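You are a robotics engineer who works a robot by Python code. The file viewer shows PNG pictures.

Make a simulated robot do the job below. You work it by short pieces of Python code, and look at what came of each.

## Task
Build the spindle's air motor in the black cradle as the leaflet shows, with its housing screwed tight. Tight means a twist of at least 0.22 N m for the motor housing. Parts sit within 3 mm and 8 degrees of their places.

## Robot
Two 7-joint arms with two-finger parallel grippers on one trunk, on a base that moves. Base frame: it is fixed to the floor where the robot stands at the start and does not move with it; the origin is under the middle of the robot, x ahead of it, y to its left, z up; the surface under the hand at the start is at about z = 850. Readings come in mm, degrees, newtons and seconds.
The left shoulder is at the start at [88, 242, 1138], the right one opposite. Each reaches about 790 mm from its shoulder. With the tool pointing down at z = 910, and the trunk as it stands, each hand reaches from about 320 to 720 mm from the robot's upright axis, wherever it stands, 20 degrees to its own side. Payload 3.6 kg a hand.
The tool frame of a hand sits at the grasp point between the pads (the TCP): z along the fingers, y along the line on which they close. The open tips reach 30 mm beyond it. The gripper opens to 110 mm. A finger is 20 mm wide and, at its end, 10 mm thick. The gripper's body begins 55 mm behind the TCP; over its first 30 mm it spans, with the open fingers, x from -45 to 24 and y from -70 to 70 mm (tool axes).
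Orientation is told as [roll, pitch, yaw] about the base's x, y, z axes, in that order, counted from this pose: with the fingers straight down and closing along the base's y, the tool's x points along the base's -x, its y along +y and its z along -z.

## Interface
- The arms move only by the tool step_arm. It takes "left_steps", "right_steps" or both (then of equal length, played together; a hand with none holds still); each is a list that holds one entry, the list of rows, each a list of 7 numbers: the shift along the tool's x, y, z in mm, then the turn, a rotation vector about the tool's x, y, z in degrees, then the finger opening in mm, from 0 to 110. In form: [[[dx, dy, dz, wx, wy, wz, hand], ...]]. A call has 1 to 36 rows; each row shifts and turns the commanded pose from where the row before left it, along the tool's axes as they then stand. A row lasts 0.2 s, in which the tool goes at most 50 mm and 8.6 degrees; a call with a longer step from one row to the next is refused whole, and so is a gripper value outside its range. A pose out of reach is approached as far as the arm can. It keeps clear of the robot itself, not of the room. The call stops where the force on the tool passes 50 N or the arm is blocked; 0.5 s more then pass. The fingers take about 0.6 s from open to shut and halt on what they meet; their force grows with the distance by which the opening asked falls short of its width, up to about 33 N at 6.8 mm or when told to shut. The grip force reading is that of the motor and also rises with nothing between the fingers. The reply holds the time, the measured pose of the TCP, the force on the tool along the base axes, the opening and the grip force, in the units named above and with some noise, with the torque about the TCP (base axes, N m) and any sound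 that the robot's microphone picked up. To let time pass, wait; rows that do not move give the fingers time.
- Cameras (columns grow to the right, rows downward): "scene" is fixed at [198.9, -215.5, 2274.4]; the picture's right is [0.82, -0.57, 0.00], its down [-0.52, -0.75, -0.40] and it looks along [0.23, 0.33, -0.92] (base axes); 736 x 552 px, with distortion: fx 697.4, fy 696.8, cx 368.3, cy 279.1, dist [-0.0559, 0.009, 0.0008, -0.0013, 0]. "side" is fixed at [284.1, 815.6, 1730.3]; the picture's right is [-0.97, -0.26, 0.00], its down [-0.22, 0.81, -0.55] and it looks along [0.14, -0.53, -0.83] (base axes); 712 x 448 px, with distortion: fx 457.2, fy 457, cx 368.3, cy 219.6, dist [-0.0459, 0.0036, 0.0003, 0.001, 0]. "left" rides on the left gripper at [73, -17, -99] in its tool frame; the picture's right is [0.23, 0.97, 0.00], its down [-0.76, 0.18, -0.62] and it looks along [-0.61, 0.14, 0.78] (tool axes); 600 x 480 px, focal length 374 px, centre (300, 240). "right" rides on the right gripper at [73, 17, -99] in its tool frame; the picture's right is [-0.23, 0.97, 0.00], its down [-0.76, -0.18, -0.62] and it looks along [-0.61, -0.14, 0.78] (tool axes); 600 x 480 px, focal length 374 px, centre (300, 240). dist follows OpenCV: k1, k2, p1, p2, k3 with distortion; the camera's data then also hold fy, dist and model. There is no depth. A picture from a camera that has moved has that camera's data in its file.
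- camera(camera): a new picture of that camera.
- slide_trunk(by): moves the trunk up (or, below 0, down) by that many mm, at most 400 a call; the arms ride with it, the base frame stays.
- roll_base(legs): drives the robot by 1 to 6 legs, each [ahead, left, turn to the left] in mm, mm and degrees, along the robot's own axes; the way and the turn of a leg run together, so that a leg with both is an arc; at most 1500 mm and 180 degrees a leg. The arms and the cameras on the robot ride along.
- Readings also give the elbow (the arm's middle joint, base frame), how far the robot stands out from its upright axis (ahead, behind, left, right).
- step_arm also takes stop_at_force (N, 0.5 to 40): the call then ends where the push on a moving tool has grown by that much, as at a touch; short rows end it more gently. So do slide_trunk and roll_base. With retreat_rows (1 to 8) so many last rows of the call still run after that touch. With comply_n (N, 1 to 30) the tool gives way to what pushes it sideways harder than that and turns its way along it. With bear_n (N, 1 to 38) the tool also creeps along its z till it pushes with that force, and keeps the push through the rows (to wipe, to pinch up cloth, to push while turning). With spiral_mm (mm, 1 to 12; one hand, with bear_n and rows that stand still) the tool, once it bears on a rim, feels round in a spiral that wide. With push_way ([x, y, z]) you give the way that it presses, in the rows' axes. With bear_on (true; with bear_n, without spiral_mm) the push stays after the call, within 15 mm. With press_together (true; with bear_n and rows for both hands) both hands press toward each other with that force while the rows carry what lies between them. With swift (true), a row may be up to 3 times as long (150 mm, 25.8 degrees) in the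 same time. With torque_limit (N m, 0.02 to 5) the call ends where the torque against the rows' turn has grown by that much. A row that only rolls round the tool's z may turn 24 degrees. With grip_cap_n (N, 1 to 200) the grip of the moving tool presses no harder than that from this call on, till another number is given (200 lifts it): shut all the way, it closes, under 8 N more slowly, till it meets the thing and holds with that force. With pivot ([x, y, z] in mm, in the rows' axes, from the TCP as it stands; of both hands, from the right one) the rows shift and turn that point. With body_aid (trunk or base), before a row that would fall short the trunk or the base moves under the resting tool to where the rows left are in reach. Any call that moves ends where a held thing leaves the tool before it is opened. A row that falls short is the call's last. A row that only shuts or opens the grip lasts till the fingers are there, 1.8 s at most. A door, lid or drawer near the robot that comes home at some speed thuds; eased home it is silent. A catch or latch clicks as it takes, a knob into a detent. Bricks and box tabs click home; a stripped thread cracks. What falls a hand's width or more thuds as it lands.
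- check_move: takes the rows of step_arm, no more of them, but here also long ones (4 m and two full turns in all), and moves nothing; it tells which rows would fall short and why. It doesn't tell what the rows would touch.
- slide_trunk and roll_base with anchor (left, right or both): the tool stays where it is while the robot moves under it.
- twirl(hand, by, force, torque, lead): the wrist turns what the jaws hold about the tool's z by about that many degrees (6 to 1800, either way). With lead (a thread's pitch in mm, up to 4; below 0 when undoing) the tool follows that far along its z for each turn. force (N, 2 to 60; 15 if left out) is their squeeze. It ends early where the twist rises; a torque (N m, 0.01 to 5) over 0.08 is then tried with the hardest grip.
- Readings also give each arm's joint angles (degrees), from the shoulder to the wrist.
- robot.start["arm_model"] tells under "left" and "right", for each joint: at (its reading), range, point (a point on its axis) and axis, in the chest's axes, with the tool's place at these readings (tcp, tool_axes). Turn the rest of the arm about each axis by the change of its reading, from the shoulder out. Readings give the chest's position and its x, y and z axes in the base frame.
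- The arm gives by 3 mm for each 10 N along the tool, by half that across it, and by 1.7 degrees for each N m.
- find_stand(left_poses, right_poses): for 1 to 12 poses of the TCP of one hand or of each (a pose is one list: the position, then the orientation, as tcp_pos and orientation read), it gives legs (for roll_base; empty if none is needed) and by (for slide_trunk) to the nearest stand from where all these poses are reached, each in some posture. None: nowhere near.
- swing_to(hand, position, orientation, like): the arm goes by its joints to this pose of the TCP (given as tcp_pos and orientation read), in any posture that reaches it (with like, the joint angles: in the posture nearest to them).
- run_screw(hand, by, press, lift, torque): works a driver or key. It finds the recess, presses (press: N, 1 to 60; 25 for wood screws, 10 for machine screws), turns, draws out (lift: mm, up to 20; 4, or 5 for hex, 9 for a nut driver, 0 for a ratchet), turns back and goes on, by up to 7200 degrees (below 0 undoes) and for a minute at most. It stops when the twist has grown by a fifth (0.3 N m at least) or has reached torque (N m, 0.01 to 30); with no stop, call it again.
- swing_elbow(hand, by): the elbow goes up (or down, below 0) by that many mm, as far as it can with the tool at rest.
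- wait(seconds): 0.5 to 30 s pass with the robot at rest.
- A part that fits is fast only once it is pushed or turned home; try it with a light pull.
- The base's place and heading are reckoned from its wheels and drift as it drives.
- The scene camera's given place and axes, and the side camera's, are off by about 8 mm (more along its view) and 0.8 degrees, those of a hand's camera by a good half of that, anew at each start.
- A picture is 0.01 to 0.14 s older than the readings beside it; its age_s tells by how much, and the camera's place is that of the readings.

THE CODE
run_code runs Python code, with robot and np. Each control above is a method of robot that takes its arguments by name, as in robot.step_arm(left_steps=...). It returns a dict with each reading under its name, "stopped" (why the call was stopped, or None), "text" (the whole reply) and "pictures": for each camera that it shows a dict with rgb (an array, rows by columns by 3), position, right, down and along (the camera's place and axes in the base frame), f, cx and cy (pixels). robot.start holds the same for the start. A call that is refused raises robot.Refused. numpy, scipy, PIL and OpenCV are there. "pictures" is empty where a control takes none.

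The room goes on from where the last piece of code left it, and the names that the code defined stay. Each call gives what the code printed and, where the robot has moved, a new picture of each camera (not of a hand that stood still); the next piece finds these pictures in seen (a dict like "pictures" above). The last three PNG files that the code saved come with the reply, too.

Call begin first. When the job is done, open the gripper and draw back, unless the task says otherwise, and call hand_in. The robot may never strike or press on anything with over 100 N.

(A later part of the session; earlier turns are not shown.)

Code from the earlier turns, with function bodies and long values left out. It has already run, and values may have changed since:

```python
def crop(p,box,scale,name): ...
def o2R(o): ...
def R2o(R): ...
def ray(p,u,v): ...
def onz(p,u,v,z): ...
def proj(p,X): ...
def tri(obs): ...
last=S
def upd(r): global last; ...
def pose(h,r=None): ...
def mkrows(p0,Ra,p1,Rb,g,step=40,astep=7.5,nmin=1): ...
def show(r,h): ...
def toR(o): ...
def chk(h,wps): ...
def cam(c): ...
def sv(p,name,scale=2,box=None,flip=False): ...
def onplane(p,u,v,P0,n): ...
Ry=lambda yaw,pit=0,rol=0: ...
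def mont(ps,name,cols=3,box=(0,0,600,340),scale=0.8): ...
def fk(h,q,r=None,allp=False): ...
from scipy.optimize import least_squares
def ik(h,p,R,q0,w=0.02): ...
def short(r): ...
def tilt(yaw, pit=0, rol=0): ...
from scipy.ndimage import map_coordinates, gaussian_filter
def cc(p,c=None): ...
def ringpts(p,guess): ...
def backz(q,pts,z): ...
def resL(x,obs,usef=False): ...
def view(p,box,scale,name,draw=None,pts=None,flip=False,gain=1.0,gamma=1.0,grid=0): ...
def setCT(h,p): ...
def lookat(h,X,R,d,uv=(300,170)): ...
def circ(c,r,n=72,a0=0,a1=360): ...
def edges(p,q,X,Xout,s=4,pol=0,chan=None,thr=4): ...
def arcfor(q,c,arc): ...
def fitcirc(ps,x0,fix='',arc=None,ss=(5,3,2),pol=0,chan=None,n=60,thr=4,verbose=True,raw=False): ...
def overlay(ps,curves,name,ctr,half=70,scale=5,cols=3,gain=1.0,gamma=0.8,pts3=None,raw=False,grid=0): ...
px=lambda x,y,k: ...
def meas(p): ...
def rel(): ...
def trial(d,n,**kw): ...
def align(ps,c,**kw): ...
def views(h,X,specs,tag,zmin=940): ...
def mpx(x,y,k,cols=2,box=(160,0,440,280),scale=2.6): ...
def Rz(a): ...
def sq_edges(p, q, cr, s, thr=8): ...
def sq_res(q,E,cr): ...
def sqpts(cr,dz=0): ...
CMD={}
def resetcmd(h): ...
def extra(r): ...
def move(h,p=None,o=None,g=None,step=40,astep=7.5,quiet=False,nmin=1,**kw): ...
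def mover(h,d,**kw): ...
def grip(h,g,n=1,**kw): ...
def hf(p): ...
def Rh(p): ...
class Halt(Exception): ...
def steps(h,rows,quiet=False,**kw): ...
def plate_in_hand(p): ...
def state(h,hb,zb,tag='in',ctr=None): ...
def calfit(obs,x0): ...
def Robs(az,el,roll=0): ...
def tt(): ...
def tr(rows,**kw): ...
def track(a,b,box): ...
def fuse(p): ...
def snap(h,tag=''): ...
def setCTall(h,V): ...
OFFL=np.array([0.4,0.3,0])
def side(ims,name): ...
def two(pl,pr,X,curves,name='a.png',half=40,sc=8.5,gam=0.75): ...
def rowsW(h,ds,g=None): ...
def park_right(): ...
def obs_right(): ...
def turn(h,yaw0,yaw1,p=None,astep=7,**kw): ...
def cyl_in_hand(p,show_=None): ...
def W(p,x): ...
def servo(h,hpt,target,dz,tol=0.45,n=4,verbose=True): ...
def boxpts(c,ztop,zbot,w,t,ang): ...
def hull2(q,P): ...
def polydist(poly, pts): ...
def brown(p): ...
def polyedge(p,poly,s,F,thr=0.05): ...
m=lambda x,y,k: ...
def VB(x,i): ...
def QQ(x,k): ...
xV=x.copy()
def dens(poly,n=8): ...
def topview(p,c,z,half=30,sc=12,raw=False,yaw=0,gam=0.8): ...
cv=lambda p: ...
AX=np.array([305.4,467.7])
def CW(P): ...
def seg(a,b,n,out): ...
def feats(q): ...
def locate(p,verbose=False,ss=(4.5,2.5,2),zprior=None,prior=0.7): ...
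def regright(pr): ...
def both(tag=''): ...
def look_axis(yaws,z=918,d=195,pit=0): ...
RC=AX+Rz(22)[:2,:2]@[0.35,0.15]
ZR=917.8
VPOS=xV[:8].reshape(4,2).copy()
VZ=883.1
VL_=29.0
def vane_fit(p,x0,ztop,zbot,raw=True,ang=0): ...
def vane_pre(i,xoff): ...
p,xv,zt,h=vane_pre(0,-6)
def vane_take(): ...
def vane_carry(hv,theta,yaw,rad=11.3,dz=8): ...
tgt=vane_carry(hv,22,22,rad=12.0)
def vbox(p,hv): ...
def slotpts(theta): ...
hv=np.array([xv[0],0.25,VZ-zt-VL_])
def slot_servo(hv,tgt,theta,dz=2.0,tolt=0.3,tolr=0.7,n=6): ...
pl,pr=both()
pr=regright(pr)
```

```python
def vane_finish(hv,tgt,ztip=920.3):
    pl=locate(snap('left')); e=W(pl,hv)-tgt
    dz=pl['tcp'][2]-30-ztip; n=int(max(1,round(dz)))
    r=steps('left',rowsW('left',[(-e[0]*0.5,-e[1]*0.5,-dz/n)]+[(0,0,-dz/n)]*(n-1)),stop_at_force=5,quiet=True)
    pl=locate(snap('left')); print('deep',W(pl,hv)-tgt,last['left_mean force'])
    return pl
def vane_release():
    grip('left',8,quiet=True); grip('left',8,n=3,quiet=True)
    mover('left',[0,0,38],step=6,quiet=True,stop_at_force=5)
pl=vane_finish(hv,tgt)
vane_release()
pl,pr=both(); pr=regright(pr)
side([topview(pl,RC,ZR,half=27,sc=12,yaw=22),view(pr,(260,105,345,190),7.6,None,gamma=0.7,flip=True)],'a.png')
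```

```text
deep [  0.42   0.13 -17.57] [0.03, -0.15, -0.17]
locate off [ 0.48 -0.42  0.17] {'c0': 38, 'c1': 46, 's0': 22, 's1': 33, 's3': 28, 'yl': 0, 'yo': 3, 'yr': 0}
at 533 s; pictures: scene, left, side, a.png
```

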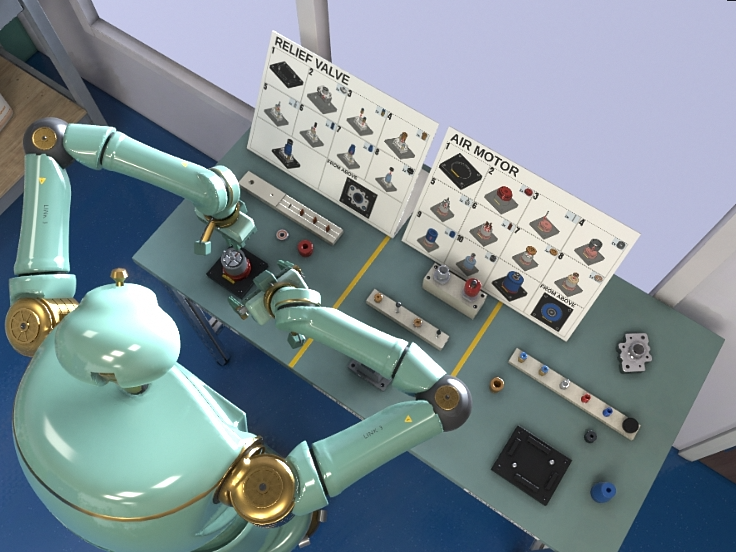

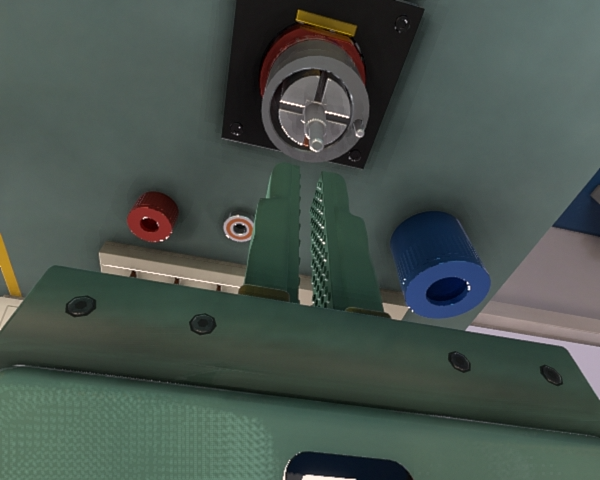

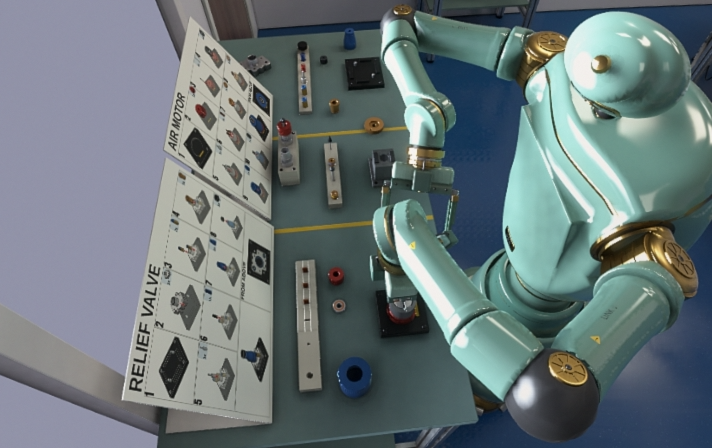

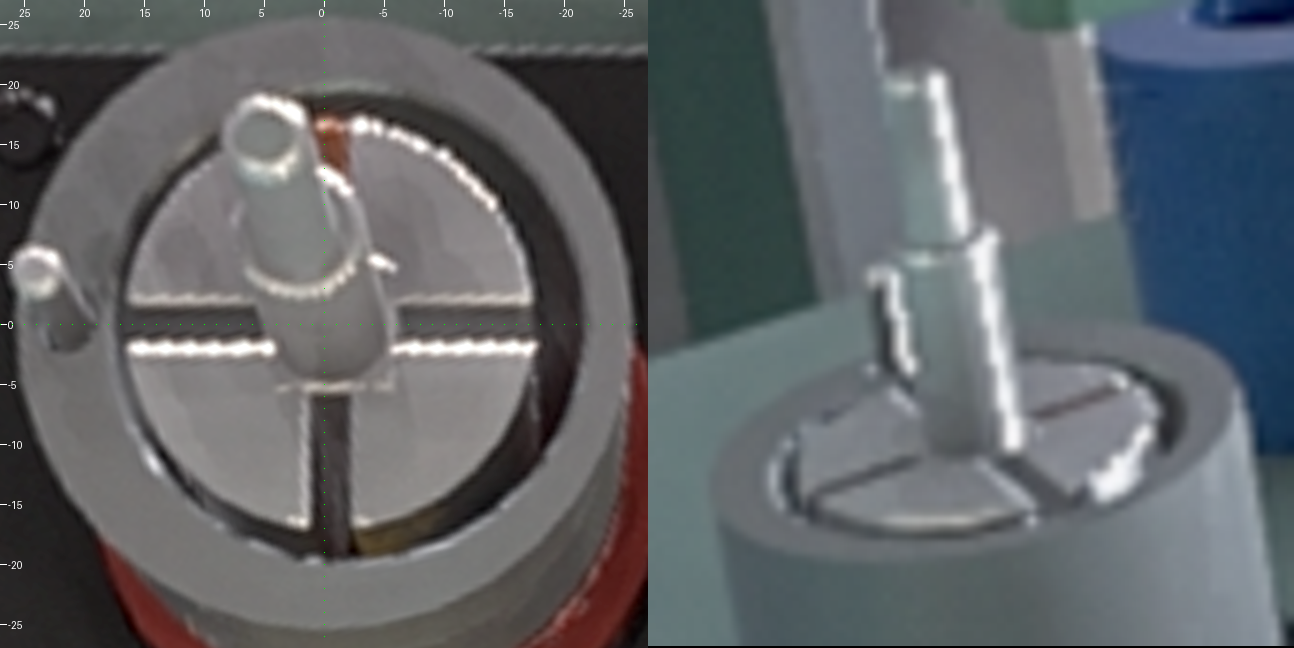

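```python
def slot_off(p,theta,r0=8,r1=15):
    q=cc(p); t=np.arange(-4.5,4.51,0.1); rr=np.linspace(r0,r1,15); R=Rz(theta)
    X=np.r_[RC,ZR]+rr[:,None,None]*R[:,0]+t[None,:,None]*R[:,1]
    uv=proj(q,X.reshape(-1,3)).reshape(len(rr),len(t),2)
    g=map_coordinates(p['rgb'][...,1].astype(float),[uv[...,1],uv[...,0]],order=1).mean(0)
    top=min(np.median(g[:12]),np.median(g[-12:])); lo=g[20:-20].min(); m=(g<(top+lo)/2); k=20+g[20:-20].argmin()
    a=k;b=k
    while a>0 and m[a-1]:a-=1
    while b<len(t)-1 and m[b+1]:b+=1
    return round((t[a]+t[b])/2,2),round(t[b]-t[a],2)
print({th:slot_off(pl,th) for th in (112,202,-68)})
p,xv,zt,h=vane_pre(1,6)
view(p,(265,130,345,230),7,'b.png',draw=[dens(h,6)],grid=10,gamma=0.8)
pG,pH=vane_take()
hv=np.array([xv[0],0.25,VZ-zt-VL_])
tgt=vane_carry(hv,202,22,rad=12.0)
pl,pr=both(); pr=regright(pr); print(W(pl,hv)-tgt,{th:slot_off(pl,th) for th in (112,202,-68)})
two(pl,pr,W(pl,hv)+[0,0,-8],[vbox(pl,hv),np.concatenate([slotpts(22+90*k) for k in range(4)])],half=45,sc=7.8)
```

```text
{112: (np.float64(-0.15), np.float64(2.5)), 202: (np.float64(0.55), np.float64(3.1)), -68: (np.float64(0.2), np.float64(2.4))}
vane in hand [ 4.97 -0.42] 53 0.3632497394453735
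vane in hand [5.76 0.35] 53 0.25809677046358936 z 902.8019046225912 [-0.12, -0.36, -0.36]
grip 1.8 [0.79, -0.17, 2.07]
lifted 1.8 [0.21, -0.12, -0.04]
locate off [ 0.04 -0.61  0.18] {'c0': 38, 'c1': 29, 's0': 4, 's1': 29, 's2': 28, 's3': 31, 'yl': 0, 'yo': 0, 'yr': 0}
[ 1.09 -1.25 23.87] {112: (np.float64(-2.5), np.float64(0.0)), 202: (np.float64(0.6), np.float64(3.2)), -68: (np.float64(0.05), np.float64(2.5))}
at 548 s; pictures: scene, left, side, b.png, a.png
```

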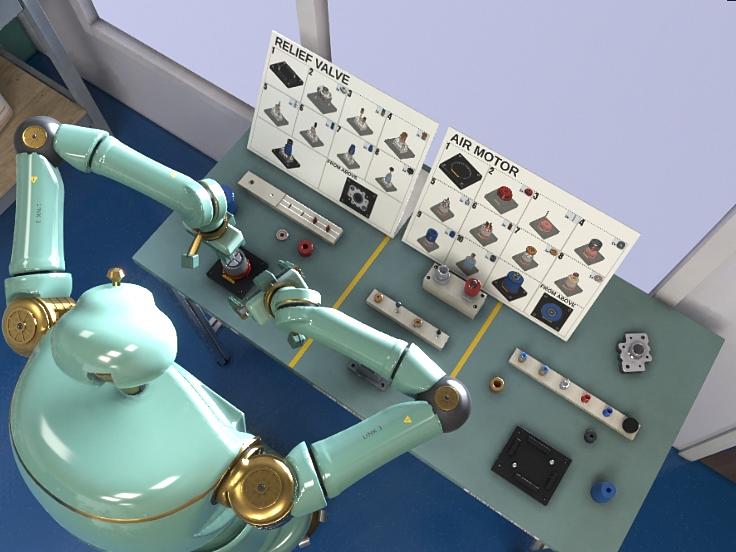

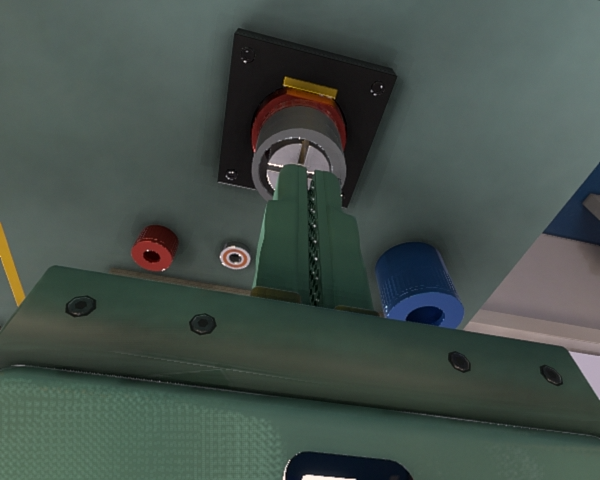

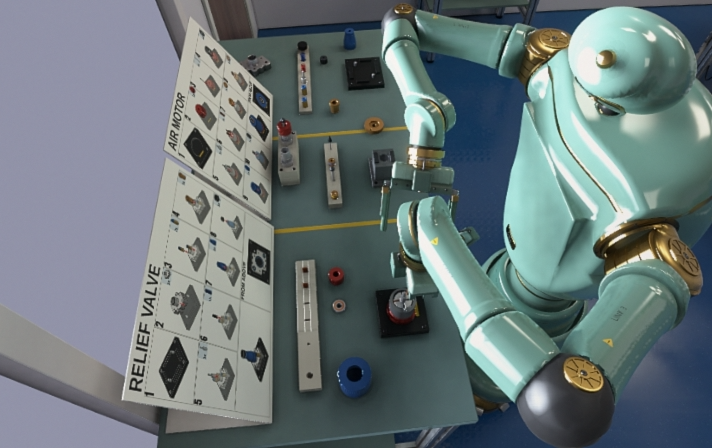

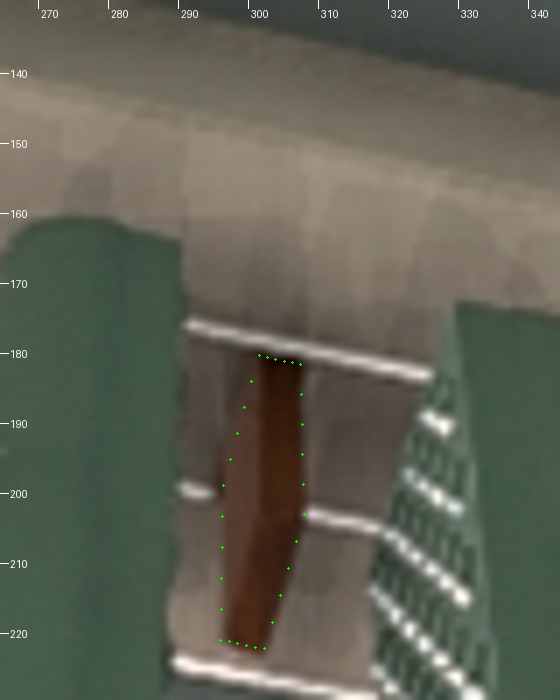

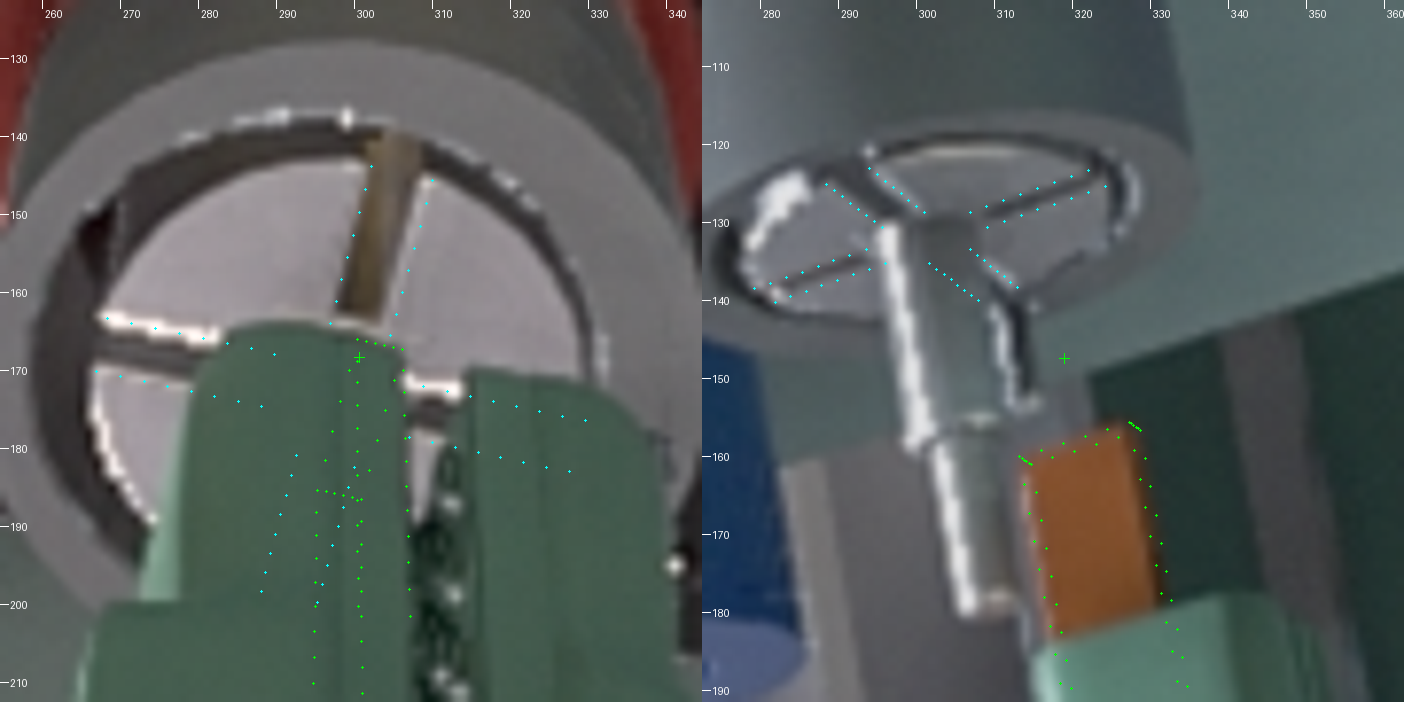

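```python
hv=np.array([6.05,0.25,VZ-zt-VL_]); tgt=np.r_[RC,ZR]+Rz(202)@[12.0,0.45,0]
pl,e=slot_servo(hv,tgt,202)
r=steps('left',rowsW('left',[(0,0,-1)]*8),stop_at_force=3)
pl,pr=both(); pr=regright(pr); print(Rz(-202)@(W(pl,hv)-tgt),last['left_mean force'])
two(pl,pr,tgt+[0,0,5],[vbox(pl,hv),np.concatenate([slotpts(22+90*k) for k in range(4)])],half=45,sc=7.8)
```

```text
radial -0.98 tang 1.10 z 21.90 [-0.2, -0.11, -0.04]
  radial -0.38 tang -0.31 z -0.59 [-0.03, 0.01, -0.19]
  radial 0.01 tang -0.59 z -0.43 [0.21, 0.03, -0.47]
  radial -0.11 tang -0.03 z -0.18 [0.13, 0.33, -0.02]
left t=555.8 pos [288.6 461.  961.6] ori [-0.2  0.  22. ] F [ 1.  -1.1  0.7] M [-0.07 -0.05 -0.05] w 1.8 gf 32.5 stop: None
locate off [ 0.57 -0.22 -0.48] {'c0': 27, 'c1': 20, 's0': 1, 's1': 28, 's2': 31, 's3': 31, 'yl': 0, 'yo': 0, 'yr': 0}
[ 0.42 -0.88 -6.05] [0.61, -1.36, 0.56]
at 556 s; pictures: scene, left, side, a.png
```

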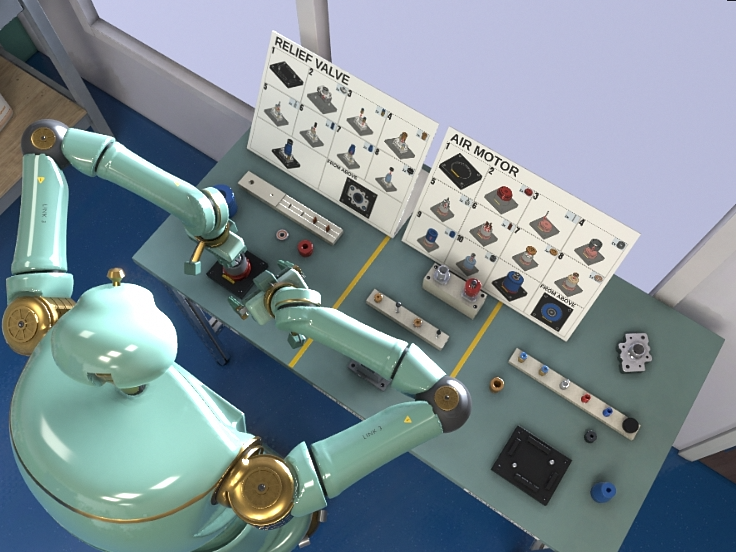

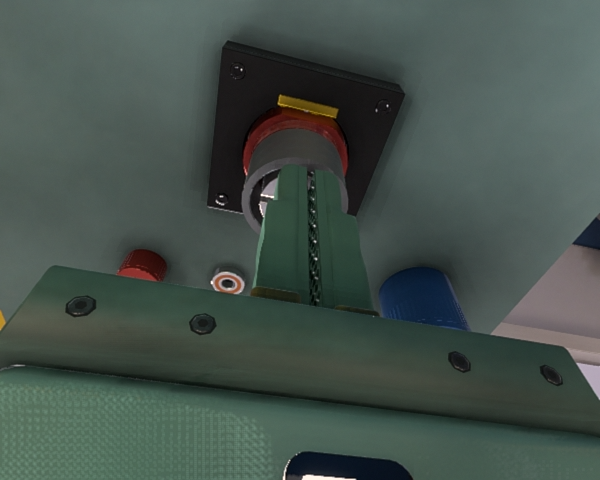

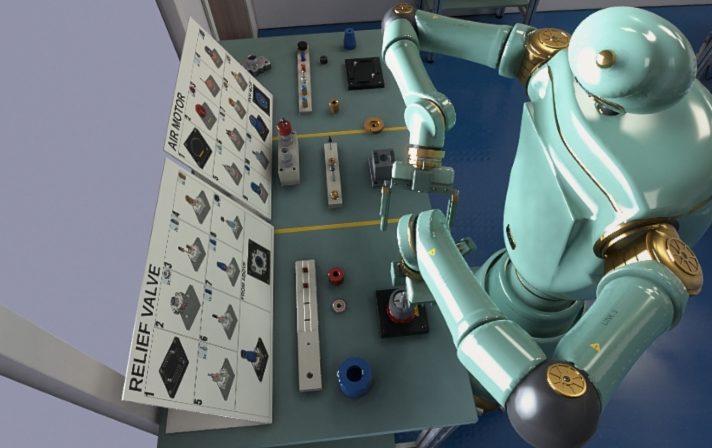

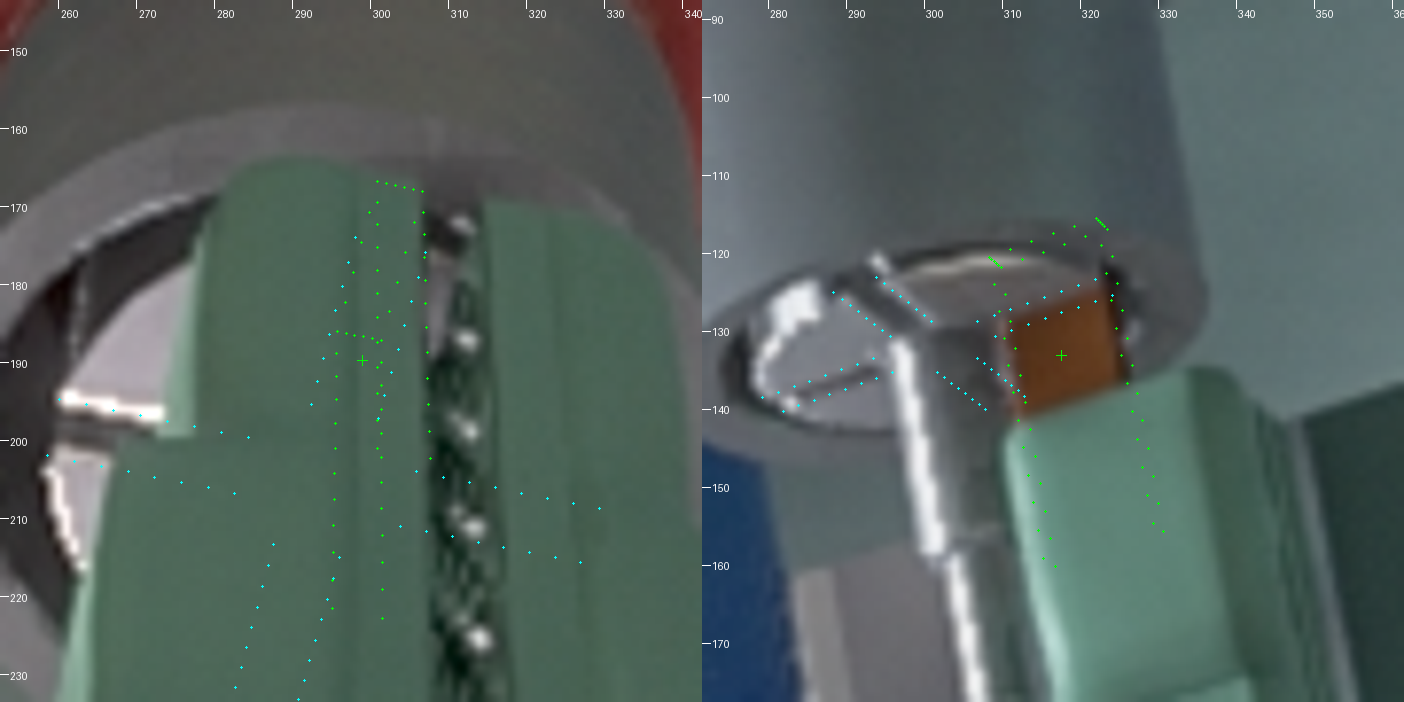

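```python
pl=vane_finish(hv,tgt)
vane_release()
r=grip('left',60,quiet=True)
ps=look_axis([22,-68])
pr=regright(both()[1])
print([{th:slot_off(p,th) for th in (112,-68)} for p in ps])
side([topview(p,RC,ZR,half=27,sc=9,yaw=22) for p in ps]+[view(pr,(260,105,345,190),5.7,None,gamma=0.7,flip=True)],'a.png')
```

```text
deep [  0.23  -0.46 -15.91] [-0.61, 0.62, -0.17]
left t=568.2 pos [313.5 460.2 991. ] ori [ -0.4   0.1 -68. ] F [0.6 0.2 0.5] M [-0.01  0.    0.01] w 60.5 gf 0.1 stop: None
[113.2, 38.9, -97.2, 117.5, 132.1, -104.5, 20.7]
locate off [0.04 0.47 0.29] {'c0': 40, 'c1': 41, 's0': 20, 's1': 31, 's3': 28, 'yo': 0, 'yr': 0}
locate off [-0.37  0.47  0.8 ] {'c0': 47, 'c1': 34, 's0': 36, 's2': 33, 's3': 18, 'yo': 0, 'yr': 0}
locate off [-0.36  0.56  0.76] {'c0': 47, 'c1': 35, 's0': 36, 's2': 32, 's3': 18, 'yo': 0, 'yr': 0}
[{112: (np.float64(0.15), np.float64(2.5)), -68: (np.float64(-0.05), np.float64(2.5))}, {112: (np.float64(0.2), np.float64(2.6)), -68: (np.float64(0.95), np.float64(4.5))}]
at 569 s; pictures: scene, left, side, a.png
```

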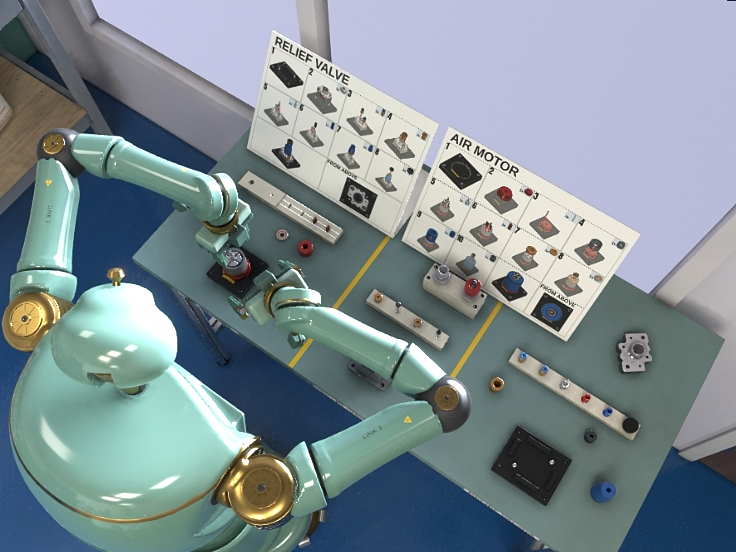

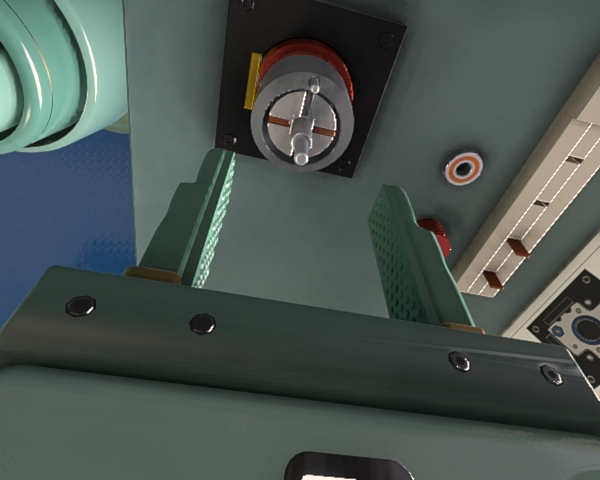

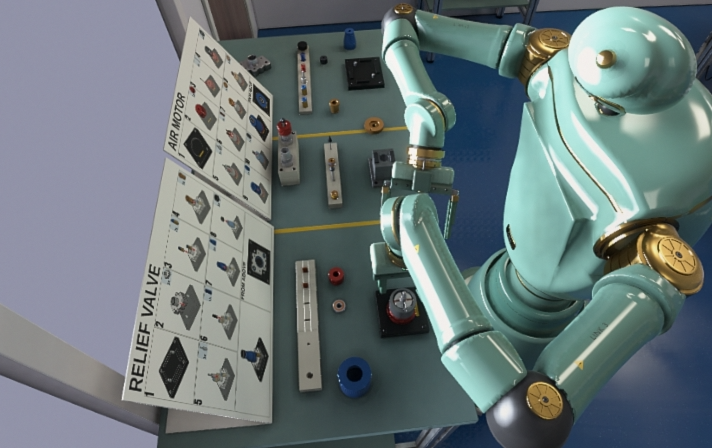

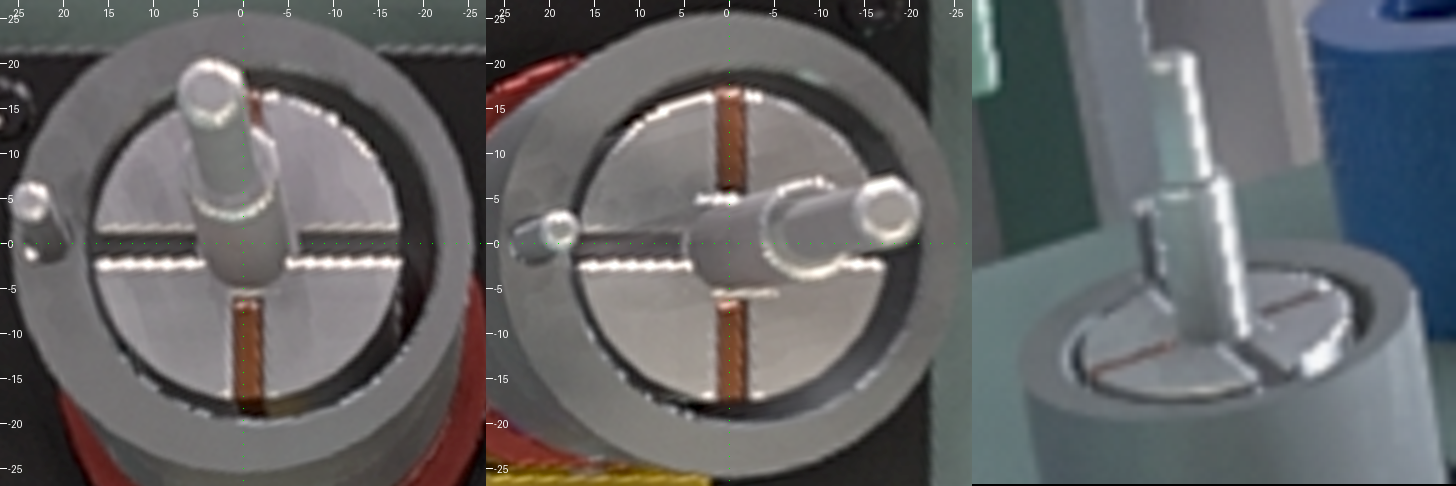

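```python
RC=RC+Rz(22)[:2,:2]@[-0.35,-0.3]
p,xv,zt,h=vane_pre(2,-6)
view(p,(265,130,345,230),7,'b.png',draw=[dens(h,6)],grid=10,gamma=0.8)
pG,pH=vane_take()
hv=np.array([xv[0],0.25,VZ-zt-VL_])
tgt=vane_carry(hv,-68,-68,rad=12.2)
pl,pr=both(); pr=regright(pr); print(W(pl,hv)-tgt,{th:slot_off(pl,th) for th in (112,-68)})
two(pl,pr,W(pl,hv)+[0,0,-8],[vbox(pl,hv),np.concatenate([slotpts(22+90*k) for k in range(4)])],half=45,sc=7.8)
```

```text
vane in hand [-6.28  0.15] 55 0.4299857481782148
vane in hand [-5.44 -0.8 ] 49 0.2759286228067367 z 903.4898367811834 [0.35, 0.19, 0.2]
grip 1.7 [-0.09, -0.01, 1.45]
lifted 1.7 [-0.19, 0.02, -0.08]
locate off [-0.68 -0.47  1.37] {'c0': 49, 'c1': 32, 's0': 36, 's1': 0, 's2': 29, 's3': 25, 'yo': 0, 'yr': 0}
[-1.98  0.48 23.51] {112: (np.float64(-0.5), np.float64(1.8)), -68: (np.float64(-0.05), np.float64(1.7))}
at 586 s; pictures: scene, left, side, b.png, a.png
```

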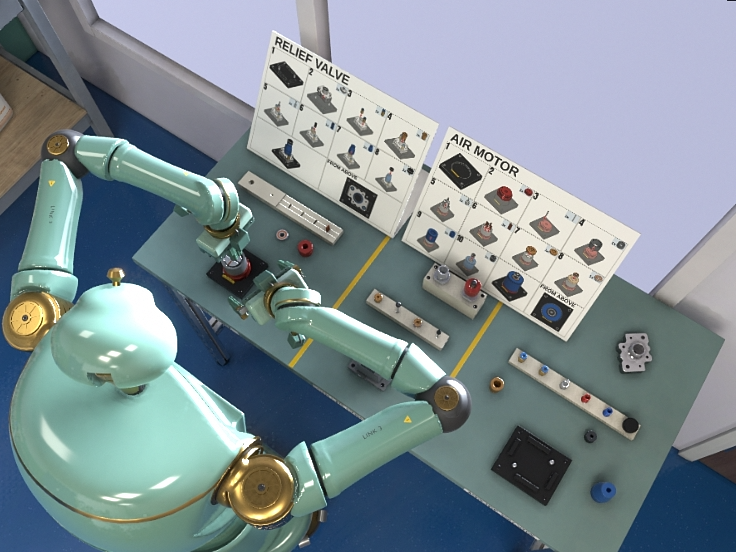

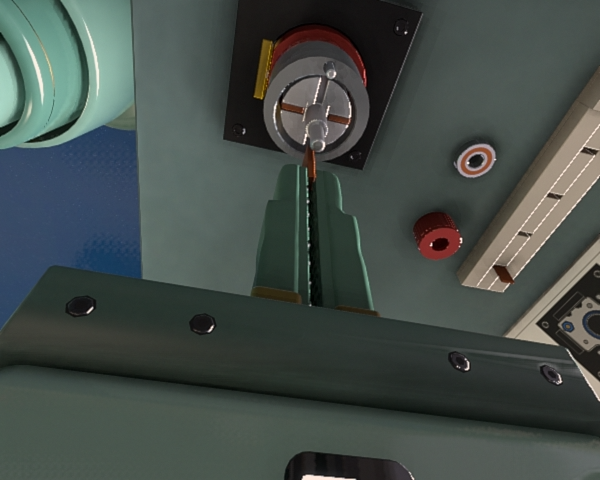

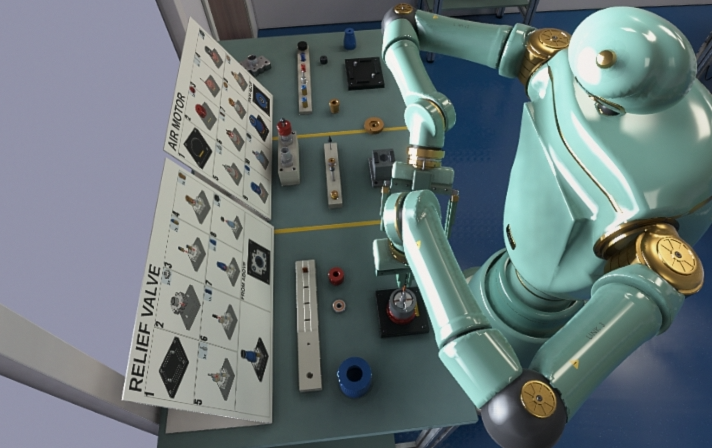

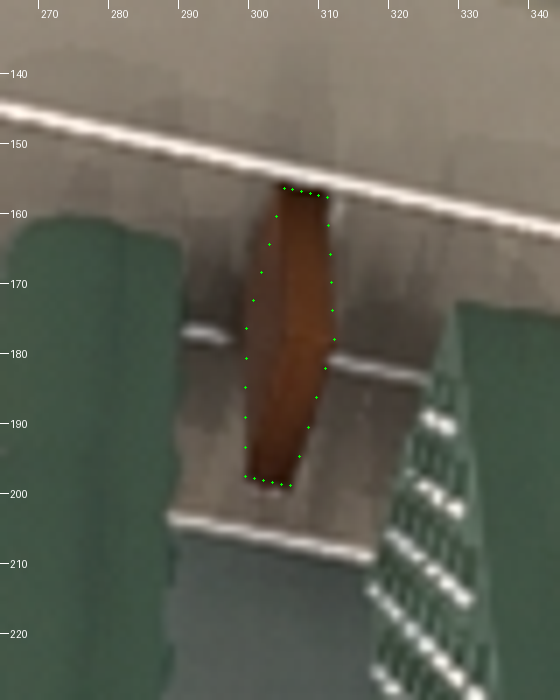

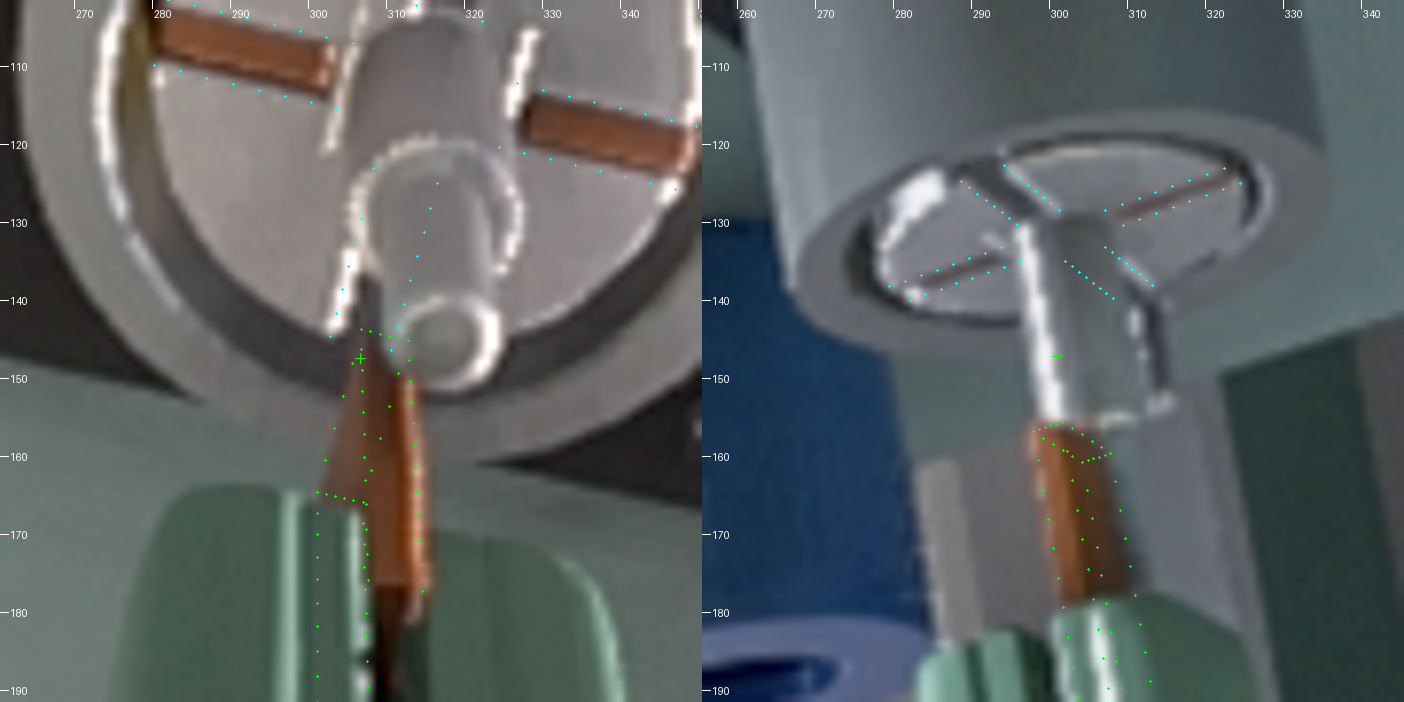

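```python
hv=np.array([-5.7,0.4,VZ-zt-VL_]); tgt=np.r_[RC,ZR]+Rz(-68)@[12.2,0.1,0]
pl,e=slot_servo(hv,tgt,-68)
r=steps('left',rowsW('left',[(0,0,-1)]*8),stop_at_force=3)
pl,pr=both(); pr=regright(pr); e=Rz(68)@(W(pl,hv)-tgt); print(e,last['left_mean force'])
two(pl,pr,tgt+[0,0,5],[vbox(pl,hv),np.concatenate([slotpts(22+90*k) for k in range(4)])],half=45,sc=7.8)
```

```text
radial -1.44 tang -1.60 z 21.60 [0.36, 0.14, -0.21]
  radial 0.12 tang -0.25 z -0.22 [0.02, -0.37, 0.5]
left t=590.9 pos [312.7 452.2 960. ] ori [ -0.2   0.  -68.1] F [-0.2 -0.3  1. ] M [-0.01  0.02  0.  ] w 1.7 gf 33.2 stop: None
locate off [-0.84  0.23  0.25] {'c0': 44, 'c1': 17, 's0': 36, 's1': 0, 's2': 29, 's3': 19, 'yo': 0, 'yr': 0}
[-0.98  0.2  -6.61] [-0.14, -0.16, -0.27]
at 591 s; pictures: scene, left, side, a.png
```

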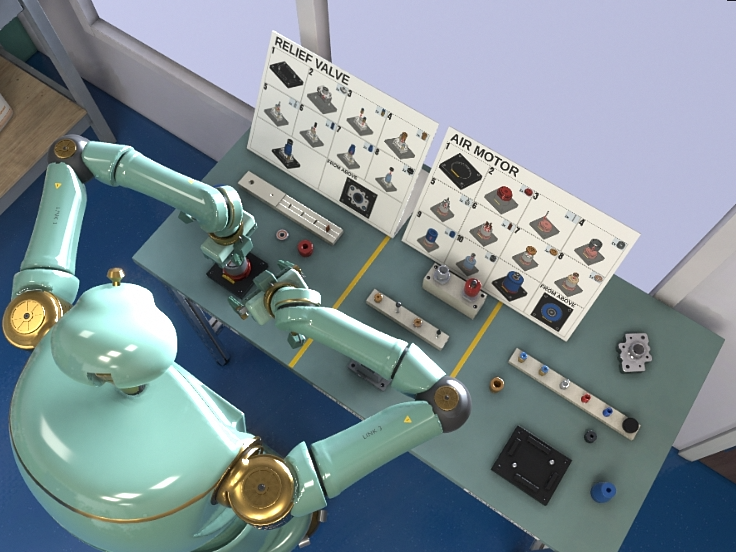

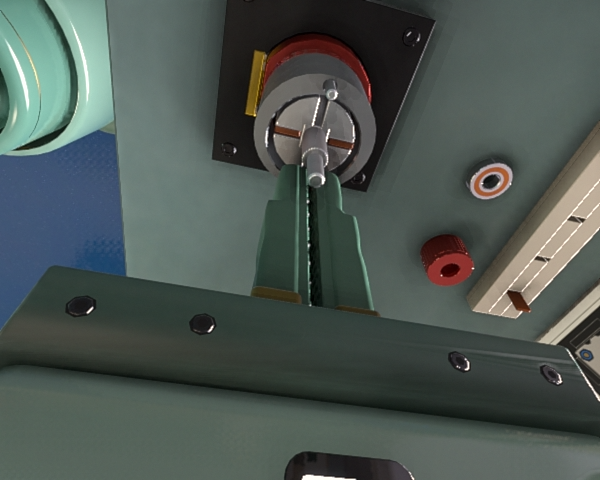

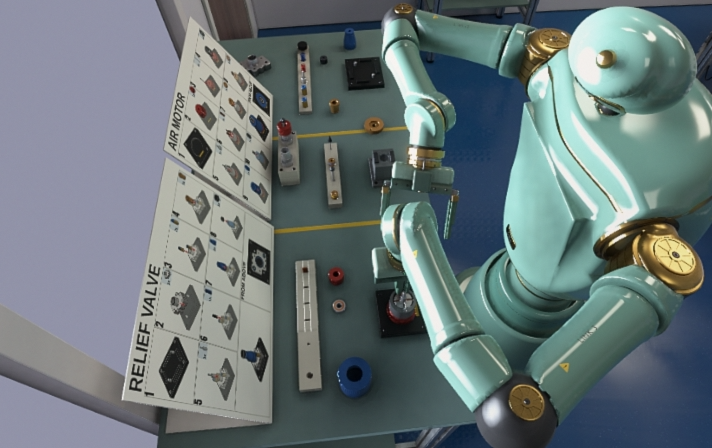

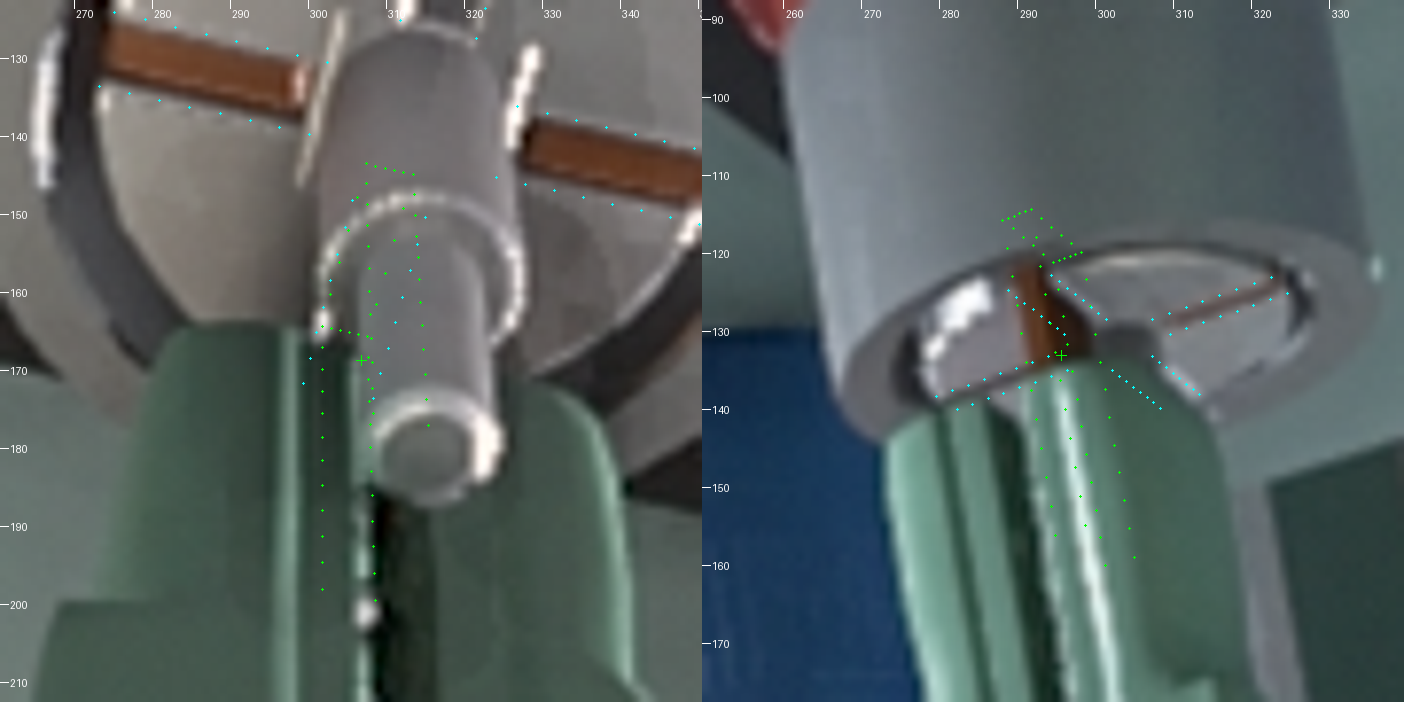

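```python
pl=vane_finish(hv,tgt)
vane_release()
pl,pr=both(); pr=regright(pr)
print({th:slot_off(pl,th) for th in (112,)})
side([topview(pl,RC,ZR,half=27,sc=11,yaw=22),view(pr,(260,105,345,190),7,None,gamma=0.7,flip=True)],'b.png')
VZ_=VZ
def vane_pre(i,xoff,zg=903):
    t=np.r_[VPOS[i],0]-Rz(22)@(OFFL+[xoff,0,0])
    z=max(CMD['left'][0][2],990)
    move('left',[*CMD['left'][0][:2],z],g=15,quiet=True)
    move('left',[t[0],t[1],z-20],Ry(22),g=15,quiet=True)
    move('left',[t[0],t[1],920],Ry(22),step=15,quiet=True)
    p=snap('left','vpre'); zt=CMD['left'][0][2]
    x,h,n,mad=vane_fit(p,OFFL+[xoff,0,0],VZ-zt,865.9-zt); print('vane in hand',x,n,mad)
    d=Rz(22)@np.r_[x-OFFL[:2]-[xoff,0],0]
    move('left',np.r_[CMD['left'][0][:2],zg]+d*0.6,Ry(22),step=4,stop_at_force=4,quiet=True)
    p=snap('left','vpre'); zt=(CMD['left'][0][2]*2+p['tcp'][2])/3
    x,h,n,mad=vane_fit(p,OFFL+[xoff,0,0],VZ-zt,865.9-zt); print('vane in hand',x,n,mad,'z',zt,last['left_mean force'])
    return p,x,zt,h
p,xv,zt,h=vane_pre(3,6.2,zg=904.5)
pG,pH=vane_take()
hv=np.array([xv[0],0.3,VZ-zt-VL_])
move('left',[*(CMD['left'][0][:2]+[-60,20]),990],step=20,quiet=True)
move('left',np.r_[RC+[34,14],940]-Rz(22)@hv+[0,0,0],Ry(22),step=20,quiet=True)
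pl,pr=both(); pr=regright(pr)
two(pl,pr,W(pl,hv)+[0,0,8],[vbox(pl,hv)],half=30,sc=11.5)
```

```text
deep [  0.49  -1.41 -16.47] [-0.43, -0.43, 0.11]
locate off [-0.07  0.61  0.68] {'c0': 49, 'c1': 34, 's0': 36, 's1': 0, 's2': 28, 's3': 25, 'yo': 0, 'yr': 0}
{112: (np.float64(-0.65), np.float64(1.7))}
vane in hand [ 3.72 -0.71] 52 0.2485097998096127
vane in hand [ 7.38 -0.1 ] 47 0.20256120467787533 z 905.2113214395534 [0.26, -0.22, -0.27]
grip 1.8 [0.07, 0.06, -0.24]
lifted 1.8 [0.35, -0.27, -0.24]
locate off [0.71 0.03 0.29] {'c0': 44, 'c1': 45, 's0': 29, 's1': 24, 's3': 23}
at 614 s; pictures: scene, left, side, b.png, a.png
```

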